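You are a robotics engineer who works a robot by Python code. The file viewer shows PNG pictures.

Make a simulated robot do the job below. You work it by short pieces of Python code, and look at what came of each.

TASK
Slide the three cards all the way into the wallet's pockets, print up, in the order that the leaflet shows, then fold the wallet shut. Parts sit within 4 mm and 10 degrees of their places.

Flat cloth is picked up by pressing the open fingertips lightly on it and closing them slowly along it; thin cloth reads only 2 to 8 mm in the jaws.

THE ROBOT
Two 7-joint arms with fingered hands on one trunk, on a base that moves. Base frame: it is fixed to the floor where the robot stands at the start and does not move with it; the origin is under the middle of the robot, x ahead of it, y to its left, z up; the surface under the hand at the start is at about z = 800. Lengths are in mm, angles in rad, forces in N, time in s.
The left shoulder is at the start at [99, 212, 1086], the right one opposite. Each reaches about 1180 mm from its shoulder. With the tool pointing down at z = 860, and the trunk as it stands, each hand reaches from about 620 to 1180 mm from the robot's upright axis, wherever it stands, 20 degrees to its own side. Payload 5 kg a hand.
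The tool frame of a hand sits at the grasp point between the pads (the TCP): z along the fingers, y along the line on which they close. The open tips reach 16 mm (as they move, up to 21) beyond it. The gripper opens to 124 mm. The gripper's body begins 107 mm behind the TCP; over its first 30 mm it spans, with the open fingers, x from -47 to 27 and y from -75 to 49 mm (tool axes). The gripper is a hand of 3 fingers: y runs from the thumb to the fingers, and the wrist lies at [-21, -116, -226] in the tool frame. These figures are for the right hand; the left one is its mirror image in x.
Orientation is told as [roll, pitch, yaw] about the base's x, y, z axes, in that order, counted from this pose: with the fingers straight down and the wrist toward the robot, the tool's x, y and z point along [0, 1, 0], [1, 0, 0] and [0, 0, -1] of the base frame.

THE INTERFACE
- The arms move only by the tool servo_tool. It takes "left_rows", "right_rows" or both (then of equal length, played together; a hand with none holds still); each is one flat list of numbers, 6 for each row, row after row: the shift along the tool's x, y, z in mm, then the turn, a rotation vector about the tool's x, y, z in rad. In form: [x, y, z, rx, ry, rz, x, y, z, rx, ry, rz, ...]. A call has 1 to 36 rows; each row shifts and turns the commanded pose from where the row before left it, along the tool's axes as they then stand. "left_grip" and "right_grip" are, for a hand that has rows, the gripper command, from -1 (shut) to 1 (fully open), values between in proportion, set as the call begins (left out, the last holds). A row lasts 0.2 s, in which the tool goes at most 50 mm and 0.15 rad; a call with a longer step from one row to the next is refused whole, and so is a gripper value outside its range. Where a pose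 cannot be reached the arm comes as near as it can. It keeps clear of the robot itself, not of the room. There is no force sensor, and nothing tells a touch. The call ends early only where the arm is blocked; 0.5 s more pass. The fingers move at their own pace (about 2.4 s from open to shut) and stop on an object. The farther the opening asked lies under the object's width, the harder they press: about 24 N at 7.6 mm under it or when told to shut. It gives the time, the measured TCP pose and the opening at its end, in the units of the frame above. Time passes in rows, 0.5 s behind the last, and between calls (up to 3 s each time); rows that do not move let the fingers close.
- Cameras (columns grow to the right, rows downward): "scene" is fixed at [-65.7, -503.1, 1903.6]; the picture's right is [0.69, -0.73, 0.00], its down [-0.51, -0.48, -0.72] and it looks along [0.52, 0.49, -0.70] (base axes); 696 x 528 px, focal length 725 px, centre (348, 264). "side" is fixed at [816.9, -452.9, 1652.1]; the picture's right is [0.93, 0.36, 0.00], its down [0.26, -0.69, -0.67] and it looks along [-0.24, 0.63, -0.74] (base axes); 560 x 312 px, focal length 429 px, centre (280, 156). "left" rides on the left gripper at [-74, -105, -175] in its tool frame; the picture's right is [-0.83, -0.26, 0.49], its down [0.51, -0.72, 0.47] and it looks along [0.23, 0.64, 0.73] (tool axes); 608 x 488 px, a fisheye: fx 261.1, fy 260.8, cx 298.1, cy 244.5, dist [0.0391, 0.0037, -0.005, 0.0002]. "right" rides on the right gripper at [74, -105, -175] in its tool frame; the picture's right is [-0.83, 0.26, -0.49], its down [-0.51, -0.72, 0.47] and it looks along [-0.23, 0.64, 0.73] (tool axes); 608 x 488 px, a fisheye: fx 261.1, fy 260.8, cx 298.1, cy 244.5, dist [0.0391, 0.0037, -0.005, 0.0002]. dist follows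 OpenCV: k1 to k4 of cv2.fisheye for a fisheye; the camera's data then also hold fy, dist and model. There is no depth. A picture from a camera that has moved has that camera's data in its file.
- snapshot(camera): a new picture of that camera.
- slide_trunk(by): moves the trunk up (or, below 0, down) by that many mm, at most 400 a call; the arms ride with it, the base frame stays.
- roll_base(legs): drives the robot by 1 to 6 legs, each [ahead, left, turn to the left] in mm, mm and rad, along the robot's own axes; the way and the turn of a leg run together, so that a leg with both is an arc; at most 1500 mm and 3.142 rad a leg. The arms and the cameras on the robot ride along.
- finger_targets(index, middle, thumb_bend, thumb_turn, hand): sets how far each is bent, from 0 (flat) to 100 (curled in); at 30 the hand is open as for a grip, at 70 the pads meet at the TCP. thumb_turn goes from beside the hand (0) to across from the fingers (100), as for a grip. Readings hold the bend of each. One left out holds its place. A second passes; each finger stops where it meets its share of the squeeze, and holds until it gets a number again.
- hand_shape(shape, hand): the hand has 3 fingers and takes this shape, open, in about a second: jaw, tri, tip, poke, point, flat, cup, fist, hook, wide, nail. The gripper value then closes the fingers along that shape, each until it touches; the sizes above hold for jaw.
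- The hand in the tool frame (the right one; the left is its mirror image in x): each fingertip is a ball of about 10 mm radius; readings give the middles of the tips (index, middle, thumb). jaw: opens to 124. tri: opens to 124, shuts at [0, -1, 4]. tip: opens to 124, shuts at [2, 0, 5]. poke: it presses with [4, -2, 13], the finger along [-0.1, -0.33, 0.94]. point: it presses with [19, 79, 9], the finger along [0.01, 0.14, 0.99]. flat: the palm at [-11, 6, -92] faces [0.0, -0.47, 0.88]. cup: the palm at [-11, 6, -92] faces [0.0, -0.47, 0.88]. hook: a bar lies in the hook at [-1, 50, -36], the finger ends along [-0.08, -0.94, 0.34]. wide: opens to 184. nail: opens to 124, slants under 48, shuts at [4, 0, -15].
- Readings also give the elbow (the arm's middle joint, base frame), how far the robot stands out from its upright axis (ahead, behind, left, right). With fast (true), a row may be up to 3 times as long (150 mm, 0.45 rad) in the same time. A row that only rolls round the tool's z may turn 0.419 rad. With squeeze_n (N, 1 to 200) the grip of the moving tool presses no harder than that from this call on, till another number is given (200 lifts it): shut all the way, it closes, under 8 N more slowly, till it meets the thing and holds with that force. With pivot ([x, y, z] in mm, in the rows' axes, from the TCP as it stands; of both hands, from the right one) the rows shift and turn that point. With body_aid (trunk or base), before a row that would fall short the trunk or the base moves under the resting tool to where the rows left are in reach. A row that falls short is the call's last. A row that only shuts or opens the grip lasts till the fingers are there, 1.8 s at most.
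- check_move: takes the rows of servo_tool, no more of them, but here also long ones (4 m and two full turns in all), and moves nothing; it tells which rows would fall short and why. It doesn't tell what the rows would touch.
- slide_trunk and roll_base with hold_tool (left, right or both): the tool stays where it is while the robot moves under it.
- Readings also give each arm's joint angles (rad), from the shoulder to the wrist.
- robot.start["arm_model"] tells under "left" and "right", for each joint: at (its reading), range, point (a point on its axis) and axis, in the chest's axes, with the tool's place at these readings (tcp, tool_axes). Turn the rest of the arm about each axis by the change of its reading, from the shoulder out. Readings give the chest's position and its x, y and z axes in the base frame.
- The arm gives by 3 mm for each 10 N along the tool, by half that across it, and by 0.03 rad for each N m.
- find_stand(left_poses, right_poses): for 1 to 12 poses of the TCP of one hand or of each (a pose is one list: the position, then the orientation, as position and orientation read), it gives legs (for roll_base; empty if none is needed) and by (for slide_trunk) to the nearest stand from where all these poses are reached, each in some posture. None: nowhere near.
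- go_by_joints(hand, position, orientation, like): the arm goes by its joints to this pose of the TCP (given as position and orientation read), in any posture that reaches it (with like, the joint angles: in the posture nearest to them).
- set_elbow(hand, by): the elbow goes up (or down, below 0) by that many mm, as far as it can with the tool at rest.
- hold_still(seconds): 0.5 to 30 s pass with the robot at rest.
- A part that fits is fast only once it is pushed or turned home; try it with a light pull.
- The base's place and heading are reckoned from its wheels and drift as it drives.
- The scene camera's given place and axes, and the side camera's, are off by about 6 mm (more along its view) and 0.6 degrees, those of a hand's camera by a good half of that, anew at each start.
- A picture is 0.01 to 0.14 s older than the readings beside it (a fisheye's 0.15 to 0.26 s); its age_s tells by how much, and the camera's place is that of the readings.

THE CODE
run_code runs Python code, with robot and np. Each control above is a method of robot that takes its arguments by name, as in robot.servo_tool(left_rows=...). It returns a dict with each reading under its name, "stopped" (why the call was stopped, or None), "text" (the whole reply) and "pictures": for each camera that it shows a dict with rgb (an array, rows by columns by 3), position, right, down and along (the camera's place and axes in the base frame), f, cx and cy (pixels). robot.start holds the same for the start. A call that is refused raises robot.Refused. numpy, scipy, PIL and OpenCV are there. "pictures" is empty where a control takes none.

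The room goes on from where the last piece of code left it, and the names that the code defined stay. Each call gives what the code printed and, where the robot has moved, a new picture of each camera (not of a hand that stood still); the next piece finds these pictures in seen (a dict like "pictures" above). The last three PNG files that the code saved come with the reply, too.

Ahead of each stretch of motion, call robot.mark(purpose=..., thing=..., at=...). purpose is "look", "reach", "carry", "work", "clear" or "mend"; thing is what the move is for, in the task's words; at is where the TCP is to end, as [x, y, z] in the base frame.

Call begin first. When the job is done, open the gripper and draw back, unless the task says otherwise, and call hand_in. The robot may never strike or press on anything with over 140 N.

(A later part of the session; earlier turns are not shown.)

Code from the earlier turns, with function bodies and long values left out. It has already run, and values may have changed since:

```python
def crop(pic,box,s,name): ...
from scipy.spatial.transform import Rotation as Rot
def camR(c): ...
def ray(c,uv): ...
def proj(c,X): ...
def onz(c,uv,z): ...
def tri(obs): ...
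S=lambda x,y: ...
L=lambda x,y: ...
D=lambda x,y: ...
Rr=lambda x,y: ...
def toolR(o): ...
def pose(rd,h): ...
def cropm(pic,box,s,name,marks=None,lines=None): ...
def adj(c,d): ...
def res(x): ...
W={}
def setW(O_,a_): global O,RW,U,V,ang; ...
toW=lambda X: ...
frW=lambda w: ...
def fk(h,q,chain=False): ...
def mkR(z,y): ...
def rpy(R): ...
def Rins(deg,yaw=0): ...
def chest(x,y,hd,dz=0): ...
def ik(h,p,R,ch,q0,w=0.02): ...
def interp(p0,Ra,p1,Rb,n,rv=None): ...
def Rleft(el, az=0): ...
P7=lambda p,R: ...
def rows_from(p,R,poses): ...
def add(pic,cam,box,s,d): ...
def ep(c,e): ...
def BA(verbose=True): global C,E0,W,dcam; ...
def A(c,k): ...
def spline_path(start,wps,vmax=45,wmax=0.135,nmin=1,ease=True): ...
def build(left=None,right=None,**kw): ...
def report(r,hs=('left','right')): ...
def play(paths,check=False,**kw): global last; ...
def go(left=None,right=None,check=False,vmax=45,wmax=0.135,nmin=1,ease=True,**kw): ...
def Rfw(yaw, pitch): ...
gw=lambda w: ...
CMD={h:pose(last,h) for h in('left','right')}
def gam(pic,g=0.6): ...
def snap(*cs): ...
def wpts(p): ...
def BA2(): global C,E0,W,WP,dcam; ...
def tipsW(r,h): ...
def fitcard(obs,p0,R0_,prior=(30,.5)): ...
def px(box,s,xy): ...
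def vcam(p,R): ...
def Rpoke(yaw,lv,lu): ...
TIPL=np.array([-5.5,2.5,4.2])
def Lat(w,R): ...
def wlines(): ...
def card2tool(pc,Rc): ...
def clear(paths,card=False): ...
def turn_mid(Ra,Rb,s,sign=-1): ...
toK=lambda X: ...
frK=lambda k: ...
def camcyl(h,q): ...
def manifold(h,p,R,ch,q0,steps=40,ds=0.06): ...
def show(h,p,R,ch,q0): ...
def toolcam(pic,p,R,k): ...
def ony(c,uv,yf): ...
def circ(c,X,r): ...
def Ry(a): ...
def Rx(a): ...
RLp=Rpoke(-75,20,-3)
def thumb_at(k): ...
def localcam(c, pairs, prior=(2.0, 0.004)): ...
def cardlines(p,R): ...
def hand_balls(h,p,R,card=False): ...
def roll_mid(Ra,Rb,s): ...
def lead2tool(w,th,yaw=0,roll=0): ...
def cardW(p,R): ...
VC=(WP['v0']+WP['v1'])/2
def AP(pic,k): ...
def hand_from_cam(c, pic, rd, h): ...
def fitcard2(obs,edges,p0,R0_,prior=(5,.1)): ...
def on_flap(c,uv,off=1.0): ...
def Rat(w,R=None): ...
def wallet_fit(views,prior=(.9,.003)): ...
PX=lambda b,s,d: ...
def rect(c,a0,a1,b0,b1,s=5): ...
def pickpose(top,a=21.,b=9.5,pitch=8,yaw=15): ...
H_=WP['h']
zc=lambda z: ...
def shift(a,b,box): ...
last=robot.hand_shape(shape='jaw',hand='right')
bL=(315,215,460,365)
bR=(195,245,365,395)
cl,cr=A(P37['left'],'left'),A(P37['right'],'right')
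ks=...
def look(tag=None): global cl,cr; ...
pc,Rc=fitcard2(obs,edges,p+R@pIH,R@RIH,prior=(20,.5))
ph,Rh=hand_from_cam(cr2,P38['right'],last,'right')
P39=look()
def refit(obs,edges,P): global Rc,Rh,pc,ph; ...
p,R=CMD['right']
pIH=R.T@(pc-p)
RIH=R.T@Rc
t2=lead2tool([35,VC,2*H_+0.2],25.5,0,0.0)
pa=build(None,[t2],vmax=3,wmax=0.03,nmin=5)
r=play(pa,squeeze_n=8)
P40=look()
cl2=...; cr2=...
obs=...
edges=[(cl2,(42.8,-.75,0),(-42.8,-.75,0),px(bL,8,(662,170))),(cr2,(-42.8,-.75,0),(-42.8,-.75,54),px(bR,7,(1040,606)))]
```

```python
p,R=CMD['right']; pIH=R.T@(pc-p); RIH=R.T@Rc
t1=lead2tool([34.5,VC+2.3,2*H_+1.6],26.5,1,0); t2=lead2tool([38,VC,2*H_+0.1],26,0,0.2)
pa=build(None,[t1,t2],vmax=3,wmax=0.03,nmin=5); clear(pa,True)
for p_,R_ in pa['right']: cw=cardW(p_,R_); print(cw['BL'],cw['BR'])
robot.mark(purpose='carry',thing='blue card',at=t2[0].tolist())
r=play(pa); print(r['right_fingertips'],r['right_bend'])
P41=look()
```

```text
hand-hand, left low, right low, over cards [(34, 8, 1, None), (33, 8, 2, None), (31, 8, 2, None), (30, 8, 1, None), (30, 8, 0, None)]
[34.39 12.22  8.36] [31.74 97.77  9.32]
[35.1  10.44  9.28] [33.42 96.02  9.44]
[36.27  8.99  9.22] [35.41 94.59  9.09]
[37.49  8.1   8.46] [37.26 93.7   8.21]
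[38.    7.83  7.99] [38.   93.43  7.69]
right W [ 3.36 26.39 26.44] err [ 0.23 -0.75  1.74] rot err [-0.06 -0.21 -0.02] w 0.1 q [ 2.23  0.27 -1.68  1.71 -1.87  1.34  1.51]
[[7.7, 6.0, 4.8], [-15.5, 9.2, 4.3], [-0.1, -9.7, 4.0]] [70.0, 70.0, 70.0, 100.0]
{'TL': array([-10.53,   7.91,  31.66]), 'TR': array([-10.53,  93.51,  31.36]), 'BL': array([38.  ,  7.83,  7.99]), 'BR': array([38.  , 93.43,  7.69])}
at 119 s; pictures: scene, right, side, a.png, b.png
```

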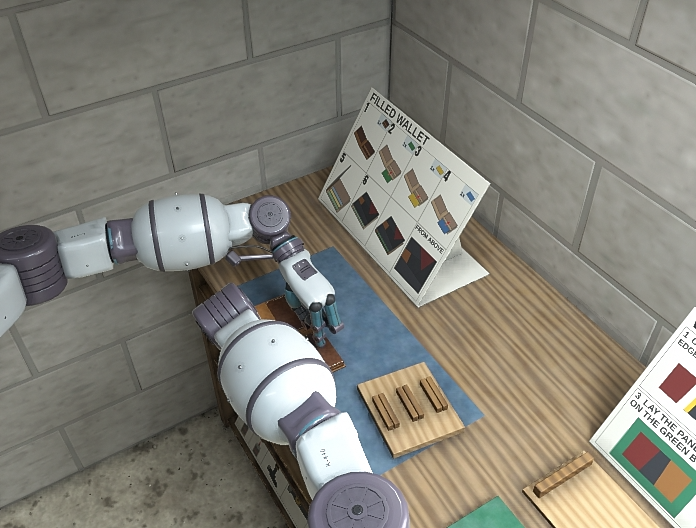

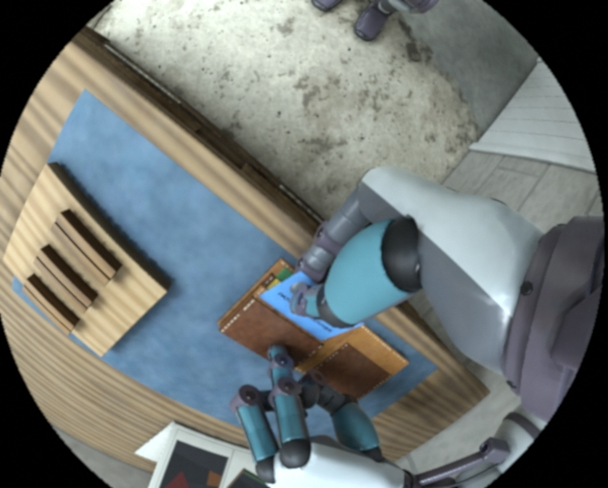

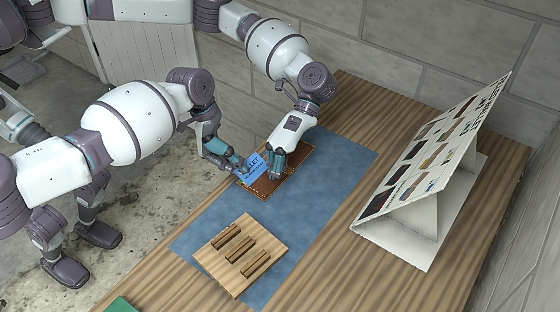

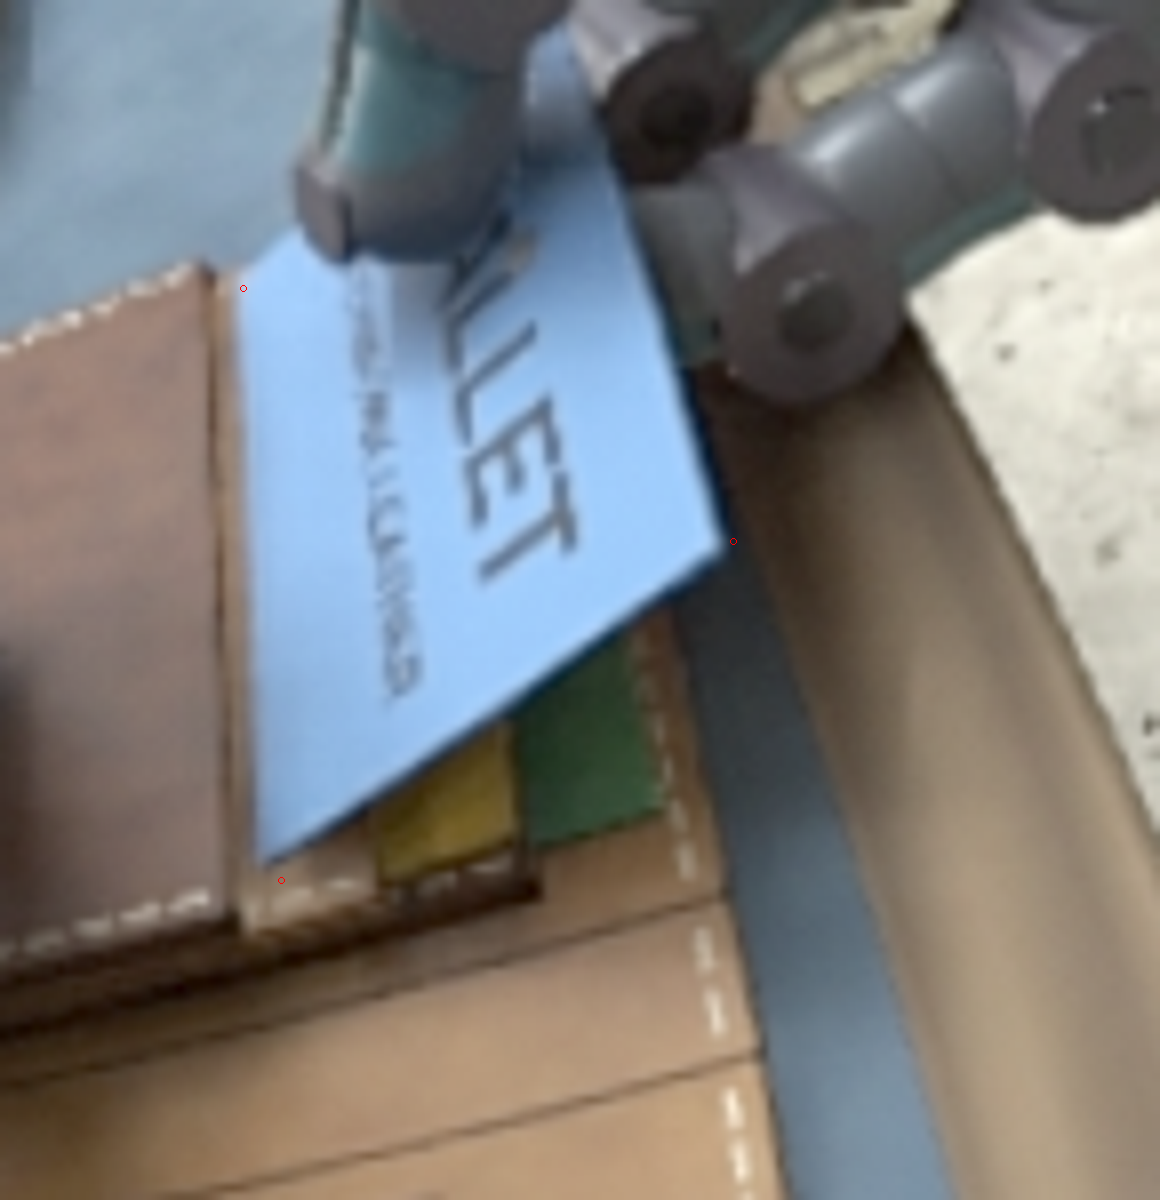

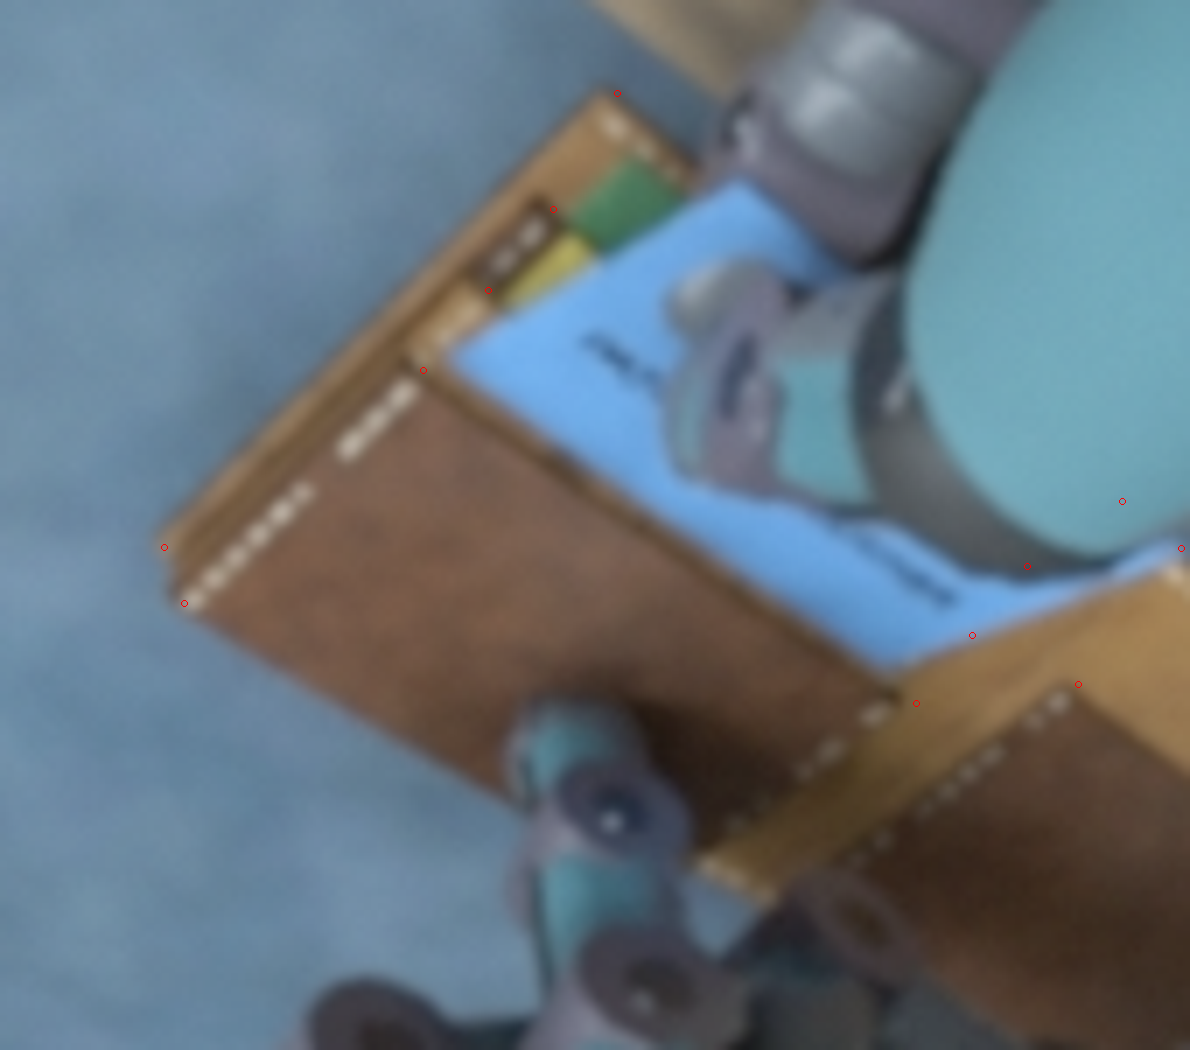

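```python
cl2,cr2=wallet_fit([(cl,PX(bL,8,{'top pocket near R':(203,255),'top pocket near L':(227,912),'mid pocket near L':(378,890),'low pocket near L':(534,870),'hinge1 near':(726,893),'hinge2 near':(760,1052)})),
 (cr,PX(bR,7,{'base near R':(606,86),'base far R':(154,539),'top pocket far R':(171,596),'top pocket near R':(411,361),'mid pocket near R':(475,279),'low pocket near R':(541,195),'flap pocket':(1068,680),'top pocket near L':(905,700)}))])
for nm,a,b in(('BL',(234,275),(448,356)),('BR',(258,866),(888,671))):
    X,e=tri([(cl2,px(bL,8,a)),(cr2,px(bR,7,b))]); print(nm,toW(X),e)
obs=[(cr2,(42.8,-.75,0),px(bR,7,(742,178))),(cr2,(42.8,-.75,54),px(bR,7,(448,356))),(cr2,(-42.8,-.75,54),px(bR,7,(888,671))),
     (cl2,(42.8,-.75,54),px(bL,8,(234,275))),(cl2,(-42.8,-.75,54),px(bL,8,(258,866))),(cl2,(-42.8,-.75,0),px(bL,8,(724,546)))]
edges=[(cl2,(42.8,-.75,0),(-42.8,-.75,0),px(bL,8,(615,180))),(cr2,(-42.8,-.75,0),(-42.8,-.75,54),px(bR,7,(1160,560)))]
refit(obs,edges,P41)
print('on floor', [toW(onz(c,px(b,s,xy),zc(2*H_+1.35))) for c,b,s,xy in((cl2,bL,8,(234,275)),(cl2,bL,8,(258,866)),(cr2,bR,7,(448,356)),(cr2,bR,7,(888,671)))])
```

```text
wallet moved [ 0.3  -0.67  0.  ] 0.02 rms 0.7
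BL [38.25  7.24  9.8 ] [0.08 0.08]
BR [39.48 92.93  9.83] [0.4 0.4]
res px [ 0.5 -0.1 -0.4  0.  -0.  -0.9 -0.4  0.2 -0.2  0.2 -0.  -0.2  0.2  0.2]
{'TL': array([-11.4 ,   7.68,  29.87]), 'TR': array([-10.61,  93.28,  29.39]), 'BL': array([38.07,  7.1 ,  8.24]), 'BR': array([38.87, 92.7 ,  7.76])} slope 23.6
in hand [-24.68   4.26  -8.38] [11.64 12.87  0.74]
tips in card [[ 28.73   4.69  19.44]
 [  6.33   7.49  13.16]
 [ 20.74 -10.93  20.06]] [70.0, 70.0, 70.0, 100.0]
tips W [[ 4.96 21.54 18.4 ]
 [-1.7  44.   18.22]
 [11.86 29.54 32.41]]
on floor [array([38.44,  6.31,  9.09]), array([39.35, 92.51,  9.09]), array([38.69,  7.55,  9.09]), array([40.3 , 93.69,  9.09])]
at 119 s; pictures: none, as the robot has not moved
```

```python
p,R=CMD['right']; pIH=R.T@(pc-p); RIH=R.T@Rc
t1=lead2tool([40.3,VC,2*H_-0.4],23.6,-0.2,0.2); t2=lead2tool([44.0,VC,2*H_-0.7],23.6,-0.1,0.2)
pa=build(None,[t1,t2],vmax=1.4,wmax=0.03,nmin=5); clear(pa,True)
robot.mark(purpose='work',thing='blue card',at=t2[0].tolist())
r=play(pa); print(r['right_fingertips'],r['right_bend'])
P42=look()
print(shift(P41['left'],P42['left'],(325,340,420,390)),shift(P41['left'],P42['left'],(250,170,330,230)))
```

```text
hand-hand, left low, right low, over cards [(29, 8, 0, None), (28, 8, -1, None), (28, 8, -1, None), (27, 8, -1, None), (26, 8, -1, None), (26, 8, -1, None)]
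right W [ 7.6  27.92 24.14] err [-0.91 -0.33  0.45] rot err [-0.15 -0.13  0.34] w 0.1 q [ 2.23  0.27 -1.68  1.7  -1.86  1.34  1.49]
[[7.7, 6.0, 4.8], [-15.5, 9.2, 4.3], [1.6, -8.9, 3.8]] [71.0, 70.0, 70.0, 100.0]
{'TL': array([-5.56,  7.99, 28.81]), 'TR': array([-5.41, 93.59, 28.51]), 'BL': array([43.93,  7.83,  7.19]), 'BR': array([44.07, 93.43,  6.89])}
[-0.11 -0.37] [-0.14 -0.07]
at 121 s; pictures: scene, right, side, a.png, b.png
```

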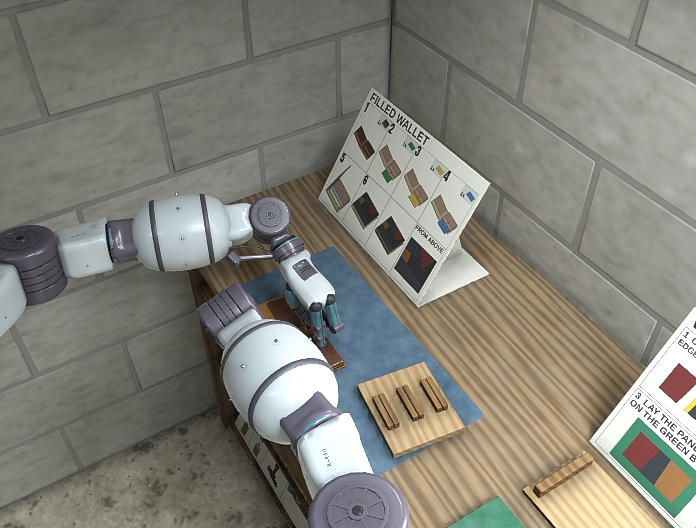

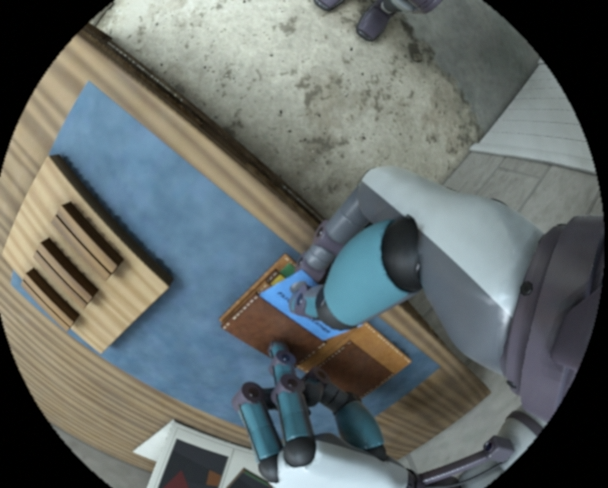

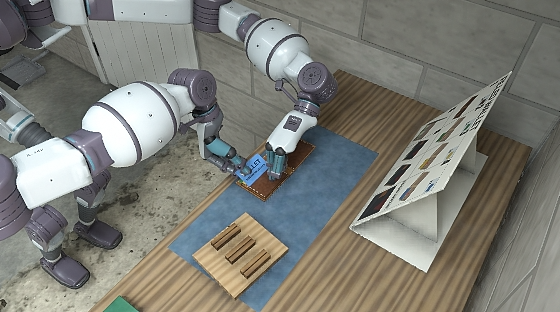

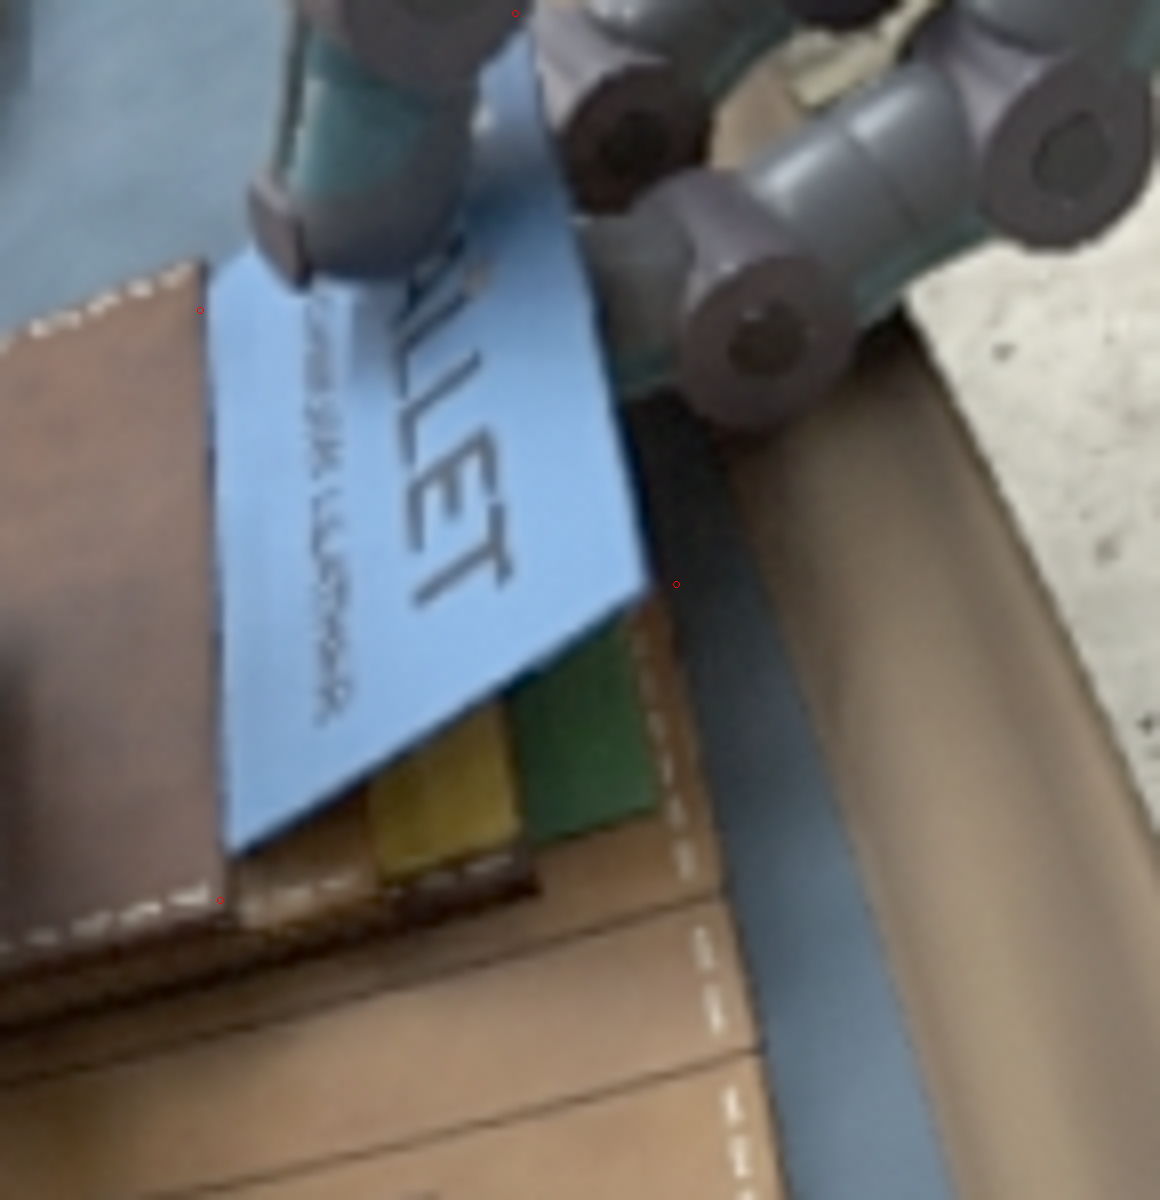

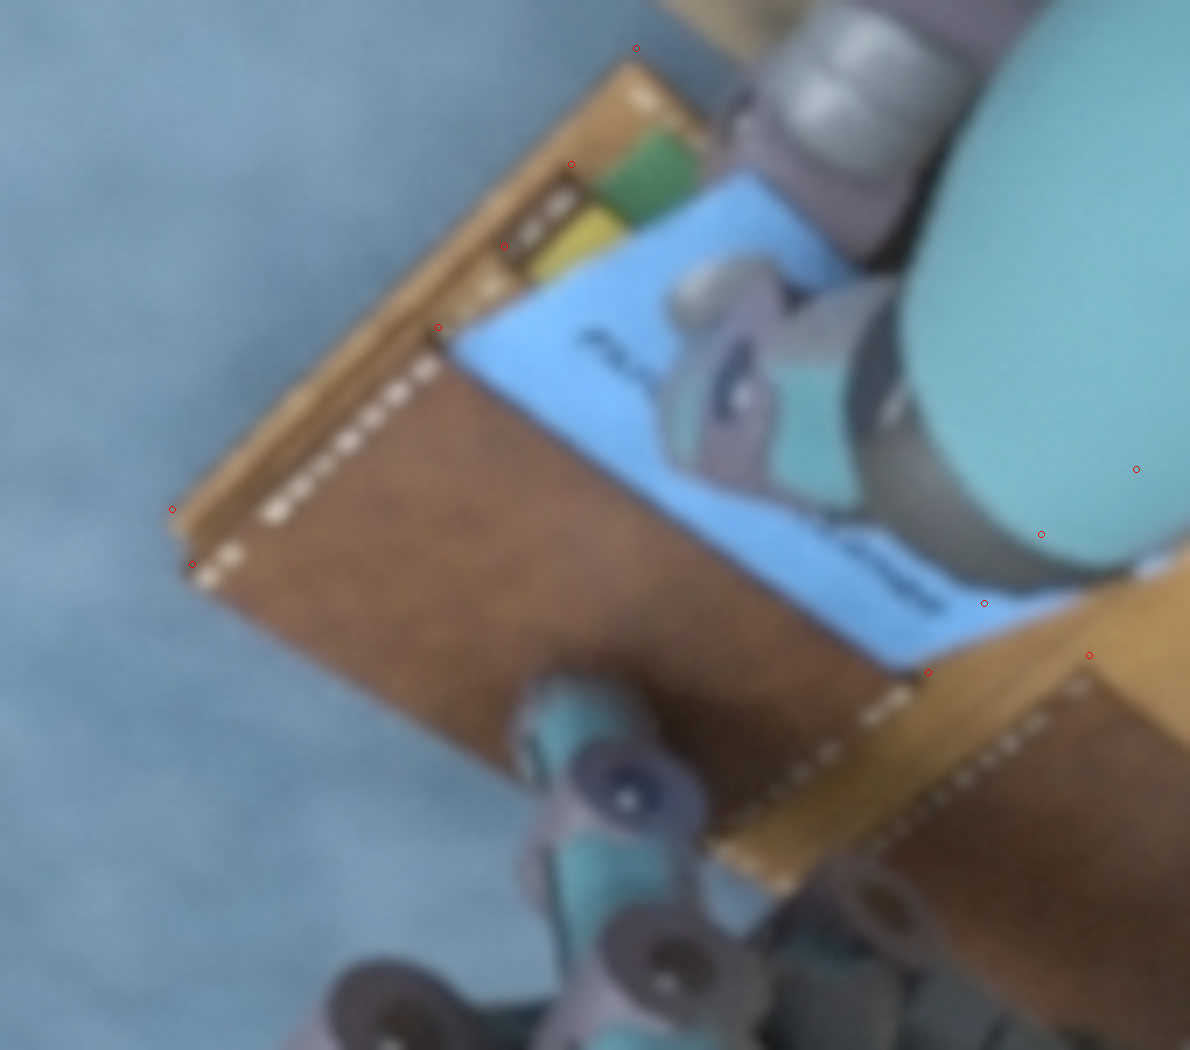

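```python
cl2,cr2=wallet_fit([(cl,PX(bL,8,{'top pocket near R':(202,253),'top pocket near L':(226,909),'mid pocket near L':(377,887),'low pocket near L':(533,867),'hinge1 near':(725,890),'hinge2 near':(759,1049)})),
 (cr,PX(bR,7,{'base near R':(636,56),'base far R':(169,522),'top pocket far R':(187,579),'top pocket near R':(432,337),'mid pocket near R':(499,252),'low pocket near R':(567,168),'flap pocket':(1089,665),'top pocket near L':(925,685)}))])
obs=[(cr2,(42.8,-.75,0),px(bR,7,(750,171))),(cl2,(-42.8,-.75,0),px(bL,8,(648,583)))]
Le=((42.8,-.75,0),(42.8,-.75,54)); Re=((-42.8,-.75,0),(-42.8,-.75,54)); Te=((42.8,-.75,0),(-42.8,-.75,0))
edges=[(cl2,*Te,px(bL,8,(565,190))),(cl2,*Re,px(bL,8,(229,853))),(cl2,*Le,px(bL,8,(207,278))),(cr2,*Le,px(bR,7,(447,347))),(cr2,*Re,px(bR,7,(903,672))),(cr2,*Re,px(bR,7,(1170,560))),(cr2,*Te,px(bR,7,(850,265)))]
refit(obs,edges,P42)
print(last['left_fingertips'], toW(CMD['left'][0]+RLp@TIPL))
pl,Rl=hand_from_cam(cl2,P42['left'],last,'left'); print('left tip',toW(pl+Rl@TIPL))
```

```text
wallet moved [0.53 0.35 0.  ] 0.1 rms 0.78
res px [-0.1 -0.1  0.   0.  -0.3 -0.1  0.   0.4 -0.6  0.3  0.4]
{'TL': array([-6.67,  8.32, 27.81]), 'TR': array([-3.98, 93.88, 28.32]), 'BL': array([43.41,  6.87,  7.67]), 'BR': array([46.1 , 92.42,  8.18])} slope 21.9
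in hand [-25.37   0.91  -7.94] [13.68 14.2   2.07]
tips in card [[29.34  7.78 19.  ]
 [ 7.18 10.91 12.06]
 [22.7  -6.89 19.97]] [71.0, 70.0, 70.0, 100.0]
tips W [[ 8.76 21.39 14.28]
 [ 1.85 43.77 14.1 ]
 [15.33 27.74 27.57]]
[[-4.9, 1.7, 5.4], [12.6, -4.5, -55.9], [-8.1, -3.8, -49.9]] [71.34 53.76 19.6 ]
left tip [71.75 56.89 20.06]
at 121 s; pictures: none, as the robot has not moved
```

```python
l0=toW(CMD['left'][0]+RLp@TIPL)
wl=[Lat(l0+[0,0,6],RLp),Lat([52,54,34],RLp),Lat([32,54,35],RLp),Lat([29.5,54,31],RLp),Lat([29.5,54,28],RLp)]
pa=build(wl,None,vmax=15); pa['left']+=[Lat([29.5,54,26.4],RLp),Lat([29.5,54,25.2],RLp)]
clear(pa)
robot.mark(purpose='reach',thing='blue card',at=pa['left'][-1][0].tolist())
r=play(pa); print(r['right_fingertips'],r['left_fingertips'][0])
P43,_=snap('left','right')
cropm(gam(P43['left'],.75),(270,225,385,370),8,'a.png'); cropm(gam(P43['right'],.8),bR,7,'b.png')
print(shift(P42['right'],P43['right'],(215,275,262,335)))
```

```text
hand-hand, left low, right low, over cards [(50, 14, -1, None), (40, 21, -1, None), (29, 23, -1, None), (19, 22, -1, None), (16, 16, -1, None), (16, 15, -1, None), (16, 13, -1, None)]
left W [36.4  62.42 26.54] err [ 2.16  3.56 -1.5 ] rot err [ 0.14 -0.26 -0.14] w 0.0 q [ 1.97  0.8  -1.37  1.34  2.34 -1.14 -1.23]
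[[7.7, 6.0, 4.8], [-15.5, 9.2, 4.3], [1.6, -8.9, 3.8]] [-3.6, 1.0, 4.1]
[ 0.08 -0.36]
at 122 s; pictures: scene, left, side, a.png, b.png
```

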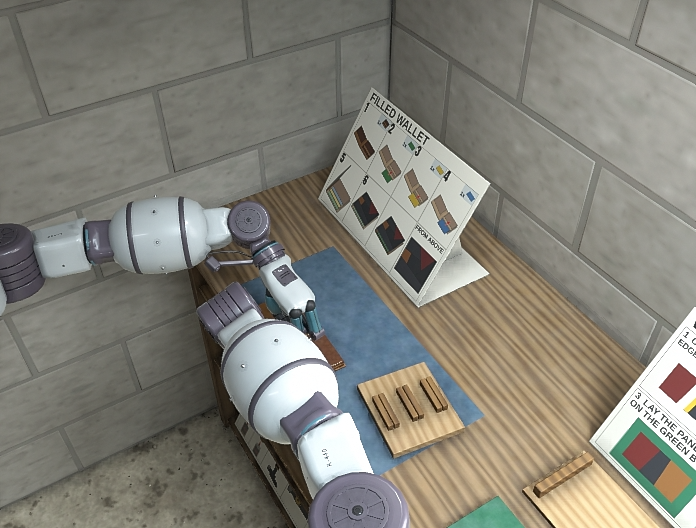

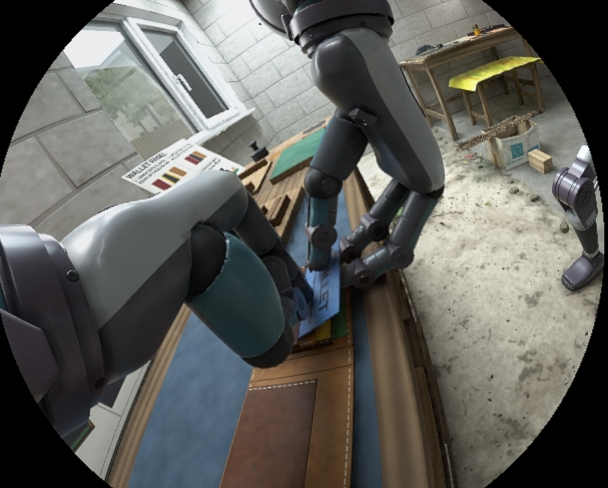

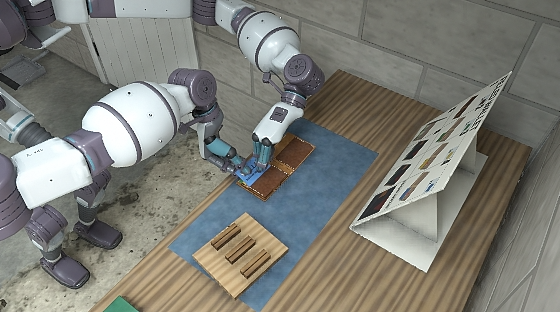

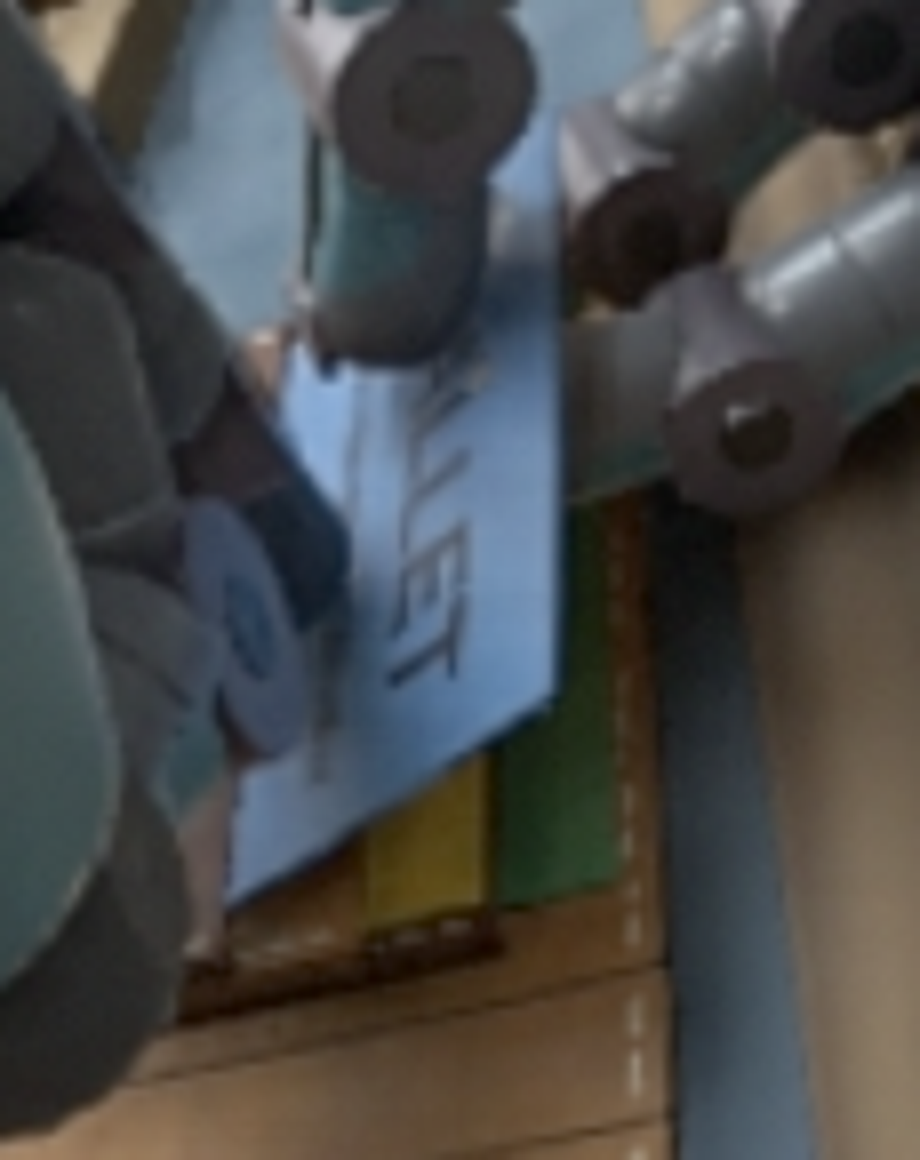

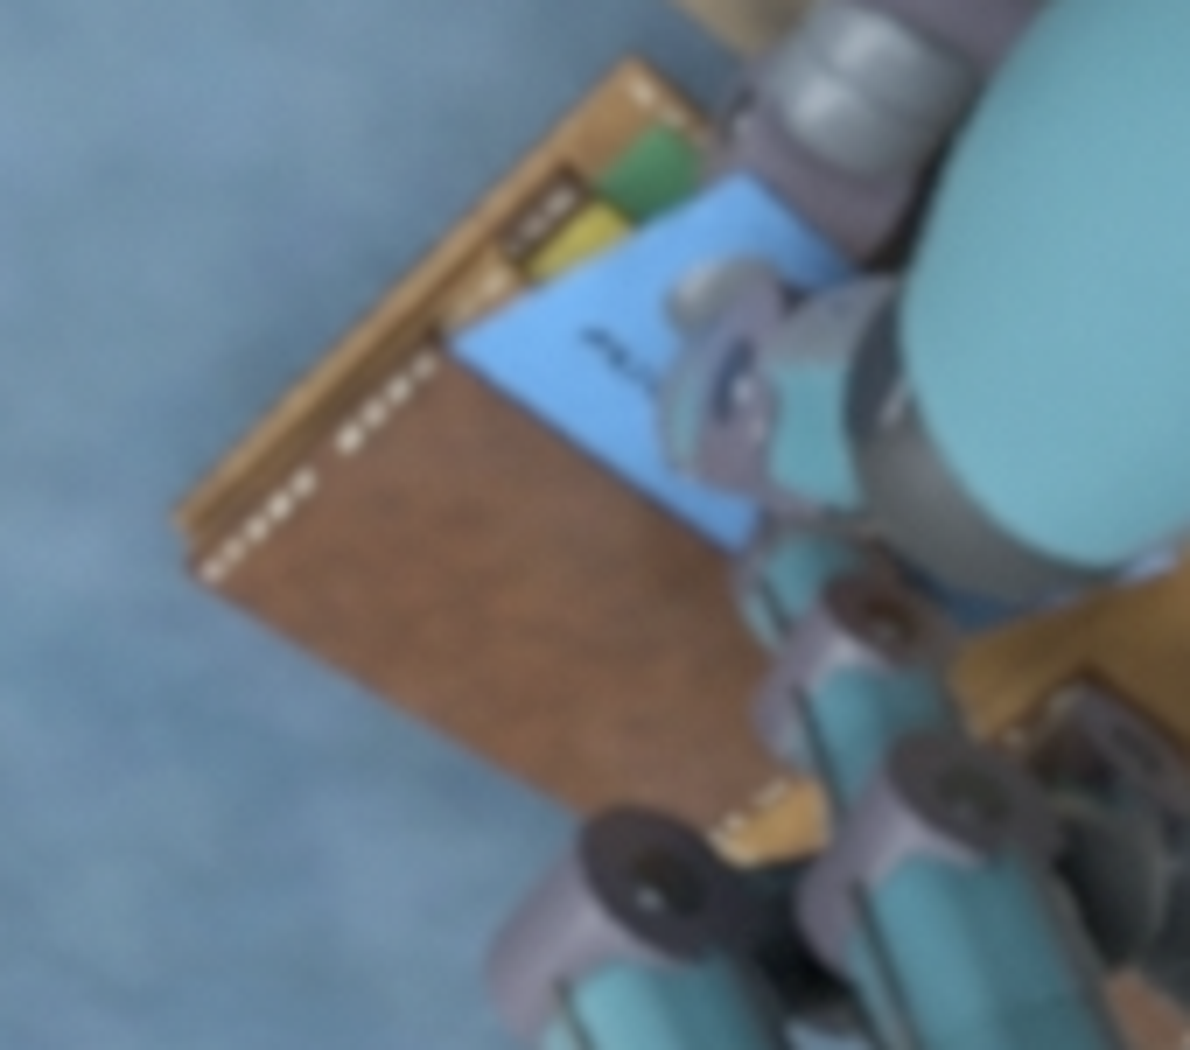

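```python
pr0,Rr0=CMD['right']; up=-Rr0[:,1]
ss=[0,0,3,8,13,18,23,28,33,37,40,40,40,40]
zl=[24.2,23.6,23.2,22.8,22.4,21.9,21.1,19.8,18.4,18.0,18.0,18.0,18.0,18.0]
ul=[29.5]*10+[30.4,31.5,32.6,33.4]
pa={'right':[(pr0+up*(1.2 if i==0 else 2.2)-U*s,Rr0) for i,s in enumerate(ss)],
    'left':[Lat([u,54,z],RLp) for u,z in zip(ul,zl)]}
robot.mark(purpose='clear',thing='blue card',at=pa['right'][-1][0].tolist())
r=play(pa,right_grip=gw(5))
P44,_=snap('left','right','side')
bL1=(270,225,385,370); bR1=(185,260,355,390)
cl,cr=A(P44['left'],'left'),A(P44['right'],'right')
cropm(gam(P44['left'],.75),bL1,8,'a.png',marks=[proj(cl,W[k])[0] for k in ks]); cropm(gam(P44['right'],.8),bR1,7,'b.png',marks=[proj(cr,W[k])[0] for k in ks])
```

```text
right W [-32.76  27.03  25.64] err [-1.97 -1.02  0.16] rot err [-0.15 -0.13  0.34] w 5.8 q [ 2.24  0.27 -1.68  1.79 -1.87  1.36  1.57]
left W [39.98 62.34 19.64] err [ 1.84  3.48 -1.2 ] rot err [ 0.14 -0.26 -0.14] w 0.0 q [ 1.97  0.79 -1.39  1.33  2.35 -1.14 -1.25]
at 126 s; pictures: scene, right, left, side, a.png, b.png
```

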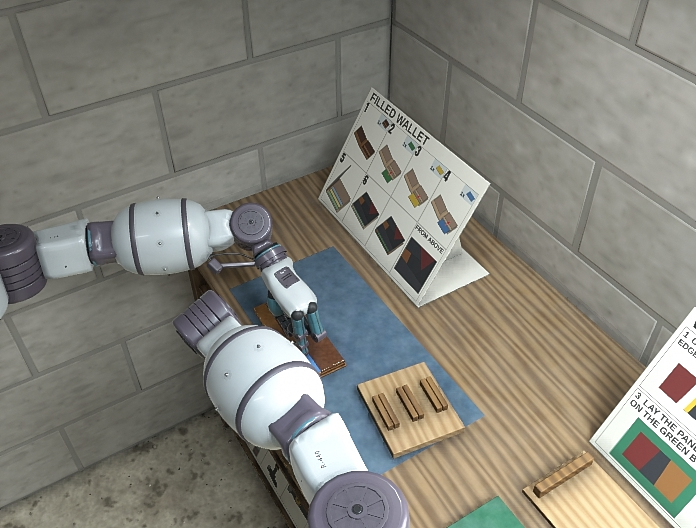

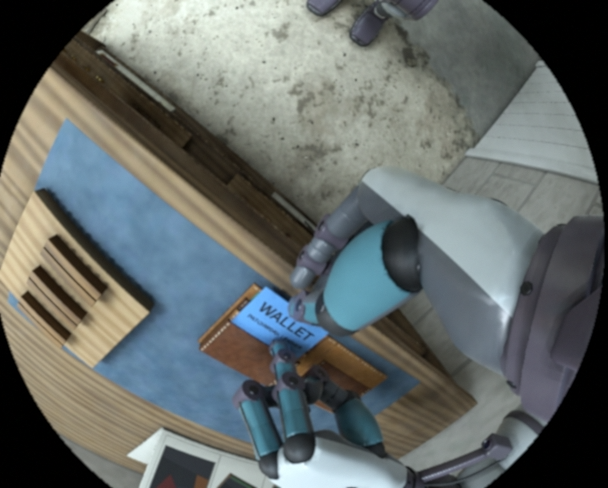

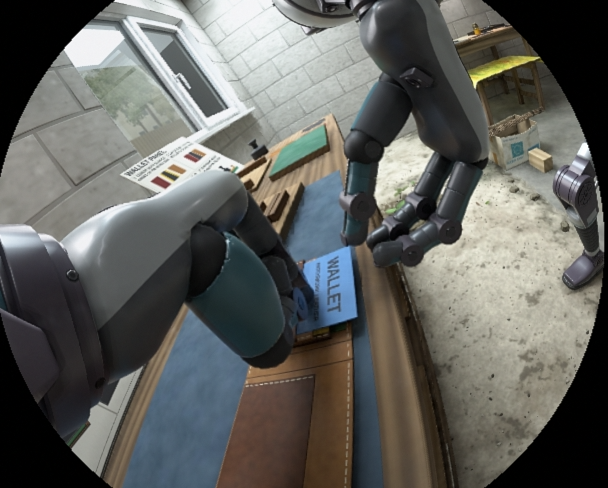

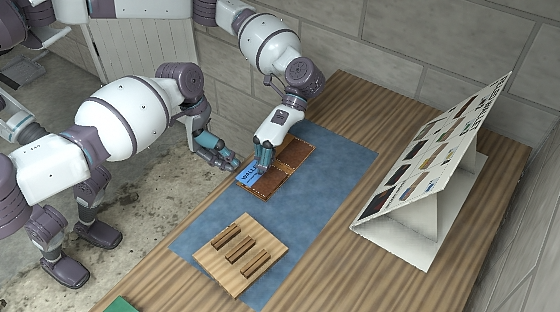

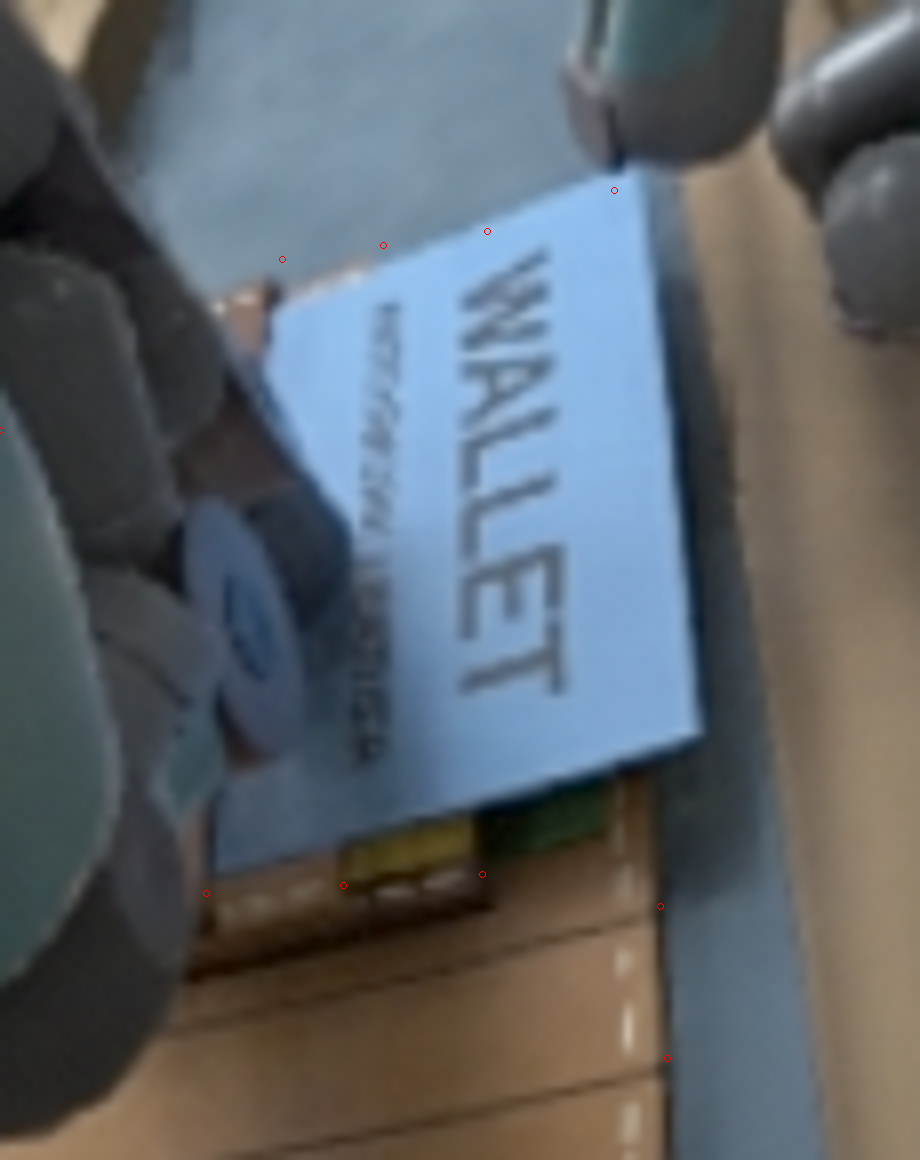

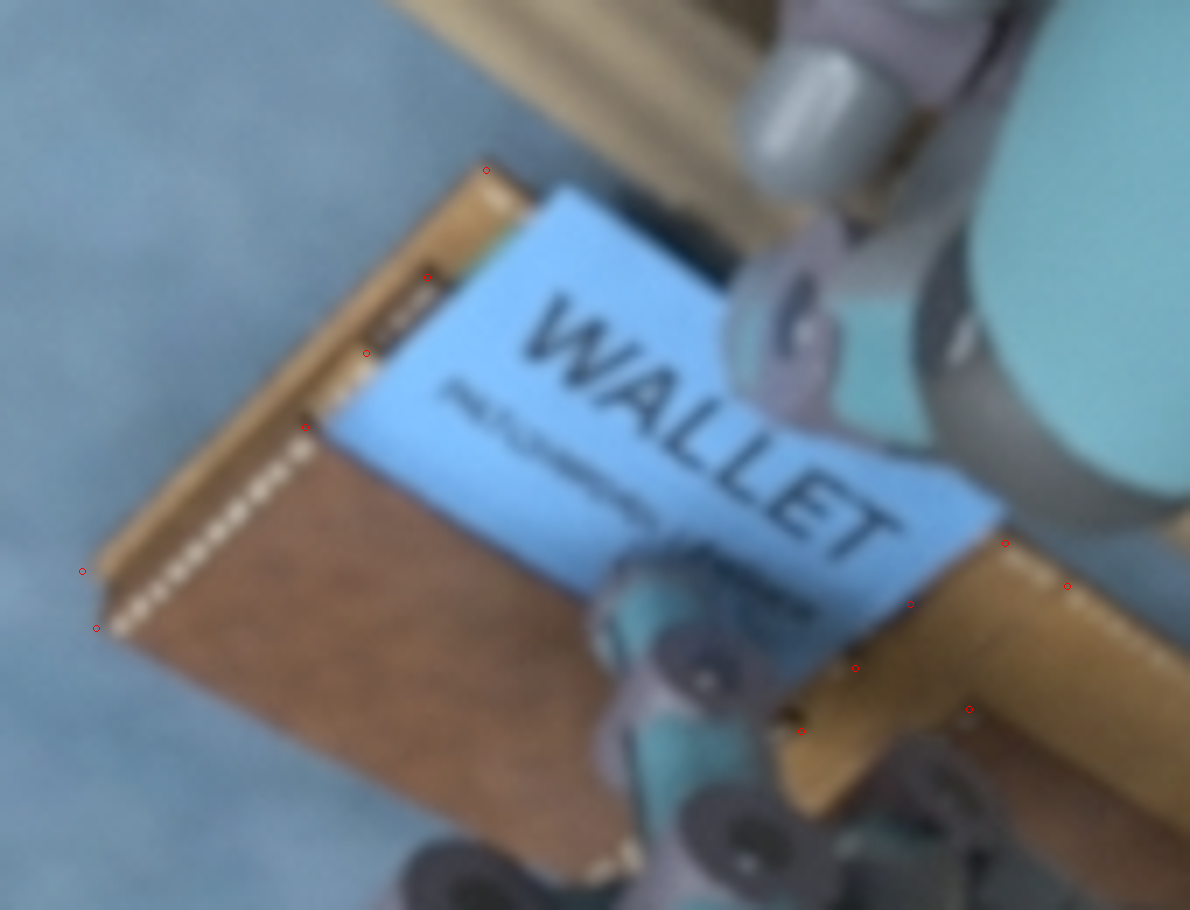

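```python
cl2,cr2=wallet_fit([(cl,PX(bL1,8,{'top pocket near R':(272,278),'top pocket near L':(205,908),'mid pocket near L':(338,898),'low pocket near L':(478,886),'hinge1 near':(656,915),'hinge2 near':(663,1070)})),
 (cr,PX(bR1,7,{'base near R':(488,157),'base far R':(88,566),'top pocket far R':(101,624),'top pocket near R':(305,416),'mid pocket near R':(366,340),'low pocket near R':(430,264),'flap pocket':(970,708)}))])
for c,b,s,xy in((cl2,bL1,8,(640,165)),(cl2,bL1,8,(702,733)),(cl2,bL1,8,(275,305)),(cl2,bL1,8,(215,874)),(cr2,bR1,7,(566,181)),(cr2,bR1,7,(1008,513)),(cr2,bR1,7,(322,425))):
    print(toW(onz(c,px(b,s,xy),zc(2*H_+1.5))))
print(tri([(cl2,px(bL1,8,(702,733))),(cr2,px(bR1,7,(1008,513)))]),toW(tri([(cl2,px(bL1,8,(640,165))),(cr2,px(bR1,7,(566,181)))])[0]))
```

```text
wallet moved [-0.14 -0.17  0.  ] 0.4 rms 0.86
[-8.55  7.97  9.24]
[-8.96 92.13  9.24]
[42.14  6.39  9.24]
[41.9  92.29  9.24]
[-8.21  6.18  9.24]
[-6.56 92.72  9.24]
[42.6   6.74  9.24]
(array([495.64, 237.12, 813.41]), array([1.1, 1.1])) [-8.01  6.55  8.3 ]
at 126 s; pictures: none, as the robot has not moved
```

```python
robot.mark(purpose='reach',thing='blue card',at=Rat([-22,49.5,14.6])[0].tolist())
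last=robot.hand_shape(shape='poke',hand='right')
l0=toW(CMD['left'][0]+CMD['left'][1]@TIPL); print(l0)
wl=[Lat(l0+[0,0,8],RLp),Lat([52,55,31],RLp),Lat([74,55,28],RLp),Lat([76,55,24.5],RLp),Lat([76,55,22],RLp)]
pa=build(wl,[Rat([-26,43,19]),Rat([-22,49.3,14.6])],vmax=18)
pa['left']+= [Lat([76,55,20.6],RLp),Lat([76,55,19.6],RLp)]; pa['right']+=[pa['right'][-1]]*2
r=play(pa)
P45,_=snap('left','right')
cl,cr=A(P45['left'],'left'),A(P45['right'],'right')
cropm(gam(P45['left'],.75),bL,8,'a.png',marks=[proj(cl,W[k])[0] for k in ks]); cropm(gam(P45['right'],.8),bR,7,'b.png',marks=[proj(cr,W[k])[0] for k in ks])
```

```text
[33.57 54.26 18.  ]
left W [81.58 62.83 23.24] err [0.8  3.01 0.8 ] rot err [ 0.14 -0.26 -0.14] w 0.0 q [ 1.99  0.7  -1.38  1.17  2.35 -1.2  -1.29]
right W [-26.67  54.01  21.74] err [-1.26  0.41  2.74] rot err [-0.02 -0.21 -0.01] w 0.1 q [ 2.23  0.21 -1.71  1.76 -1.98  1.36  1.64]
at 129 s; pictures: scene, right, left, side, a.png, b.png
```

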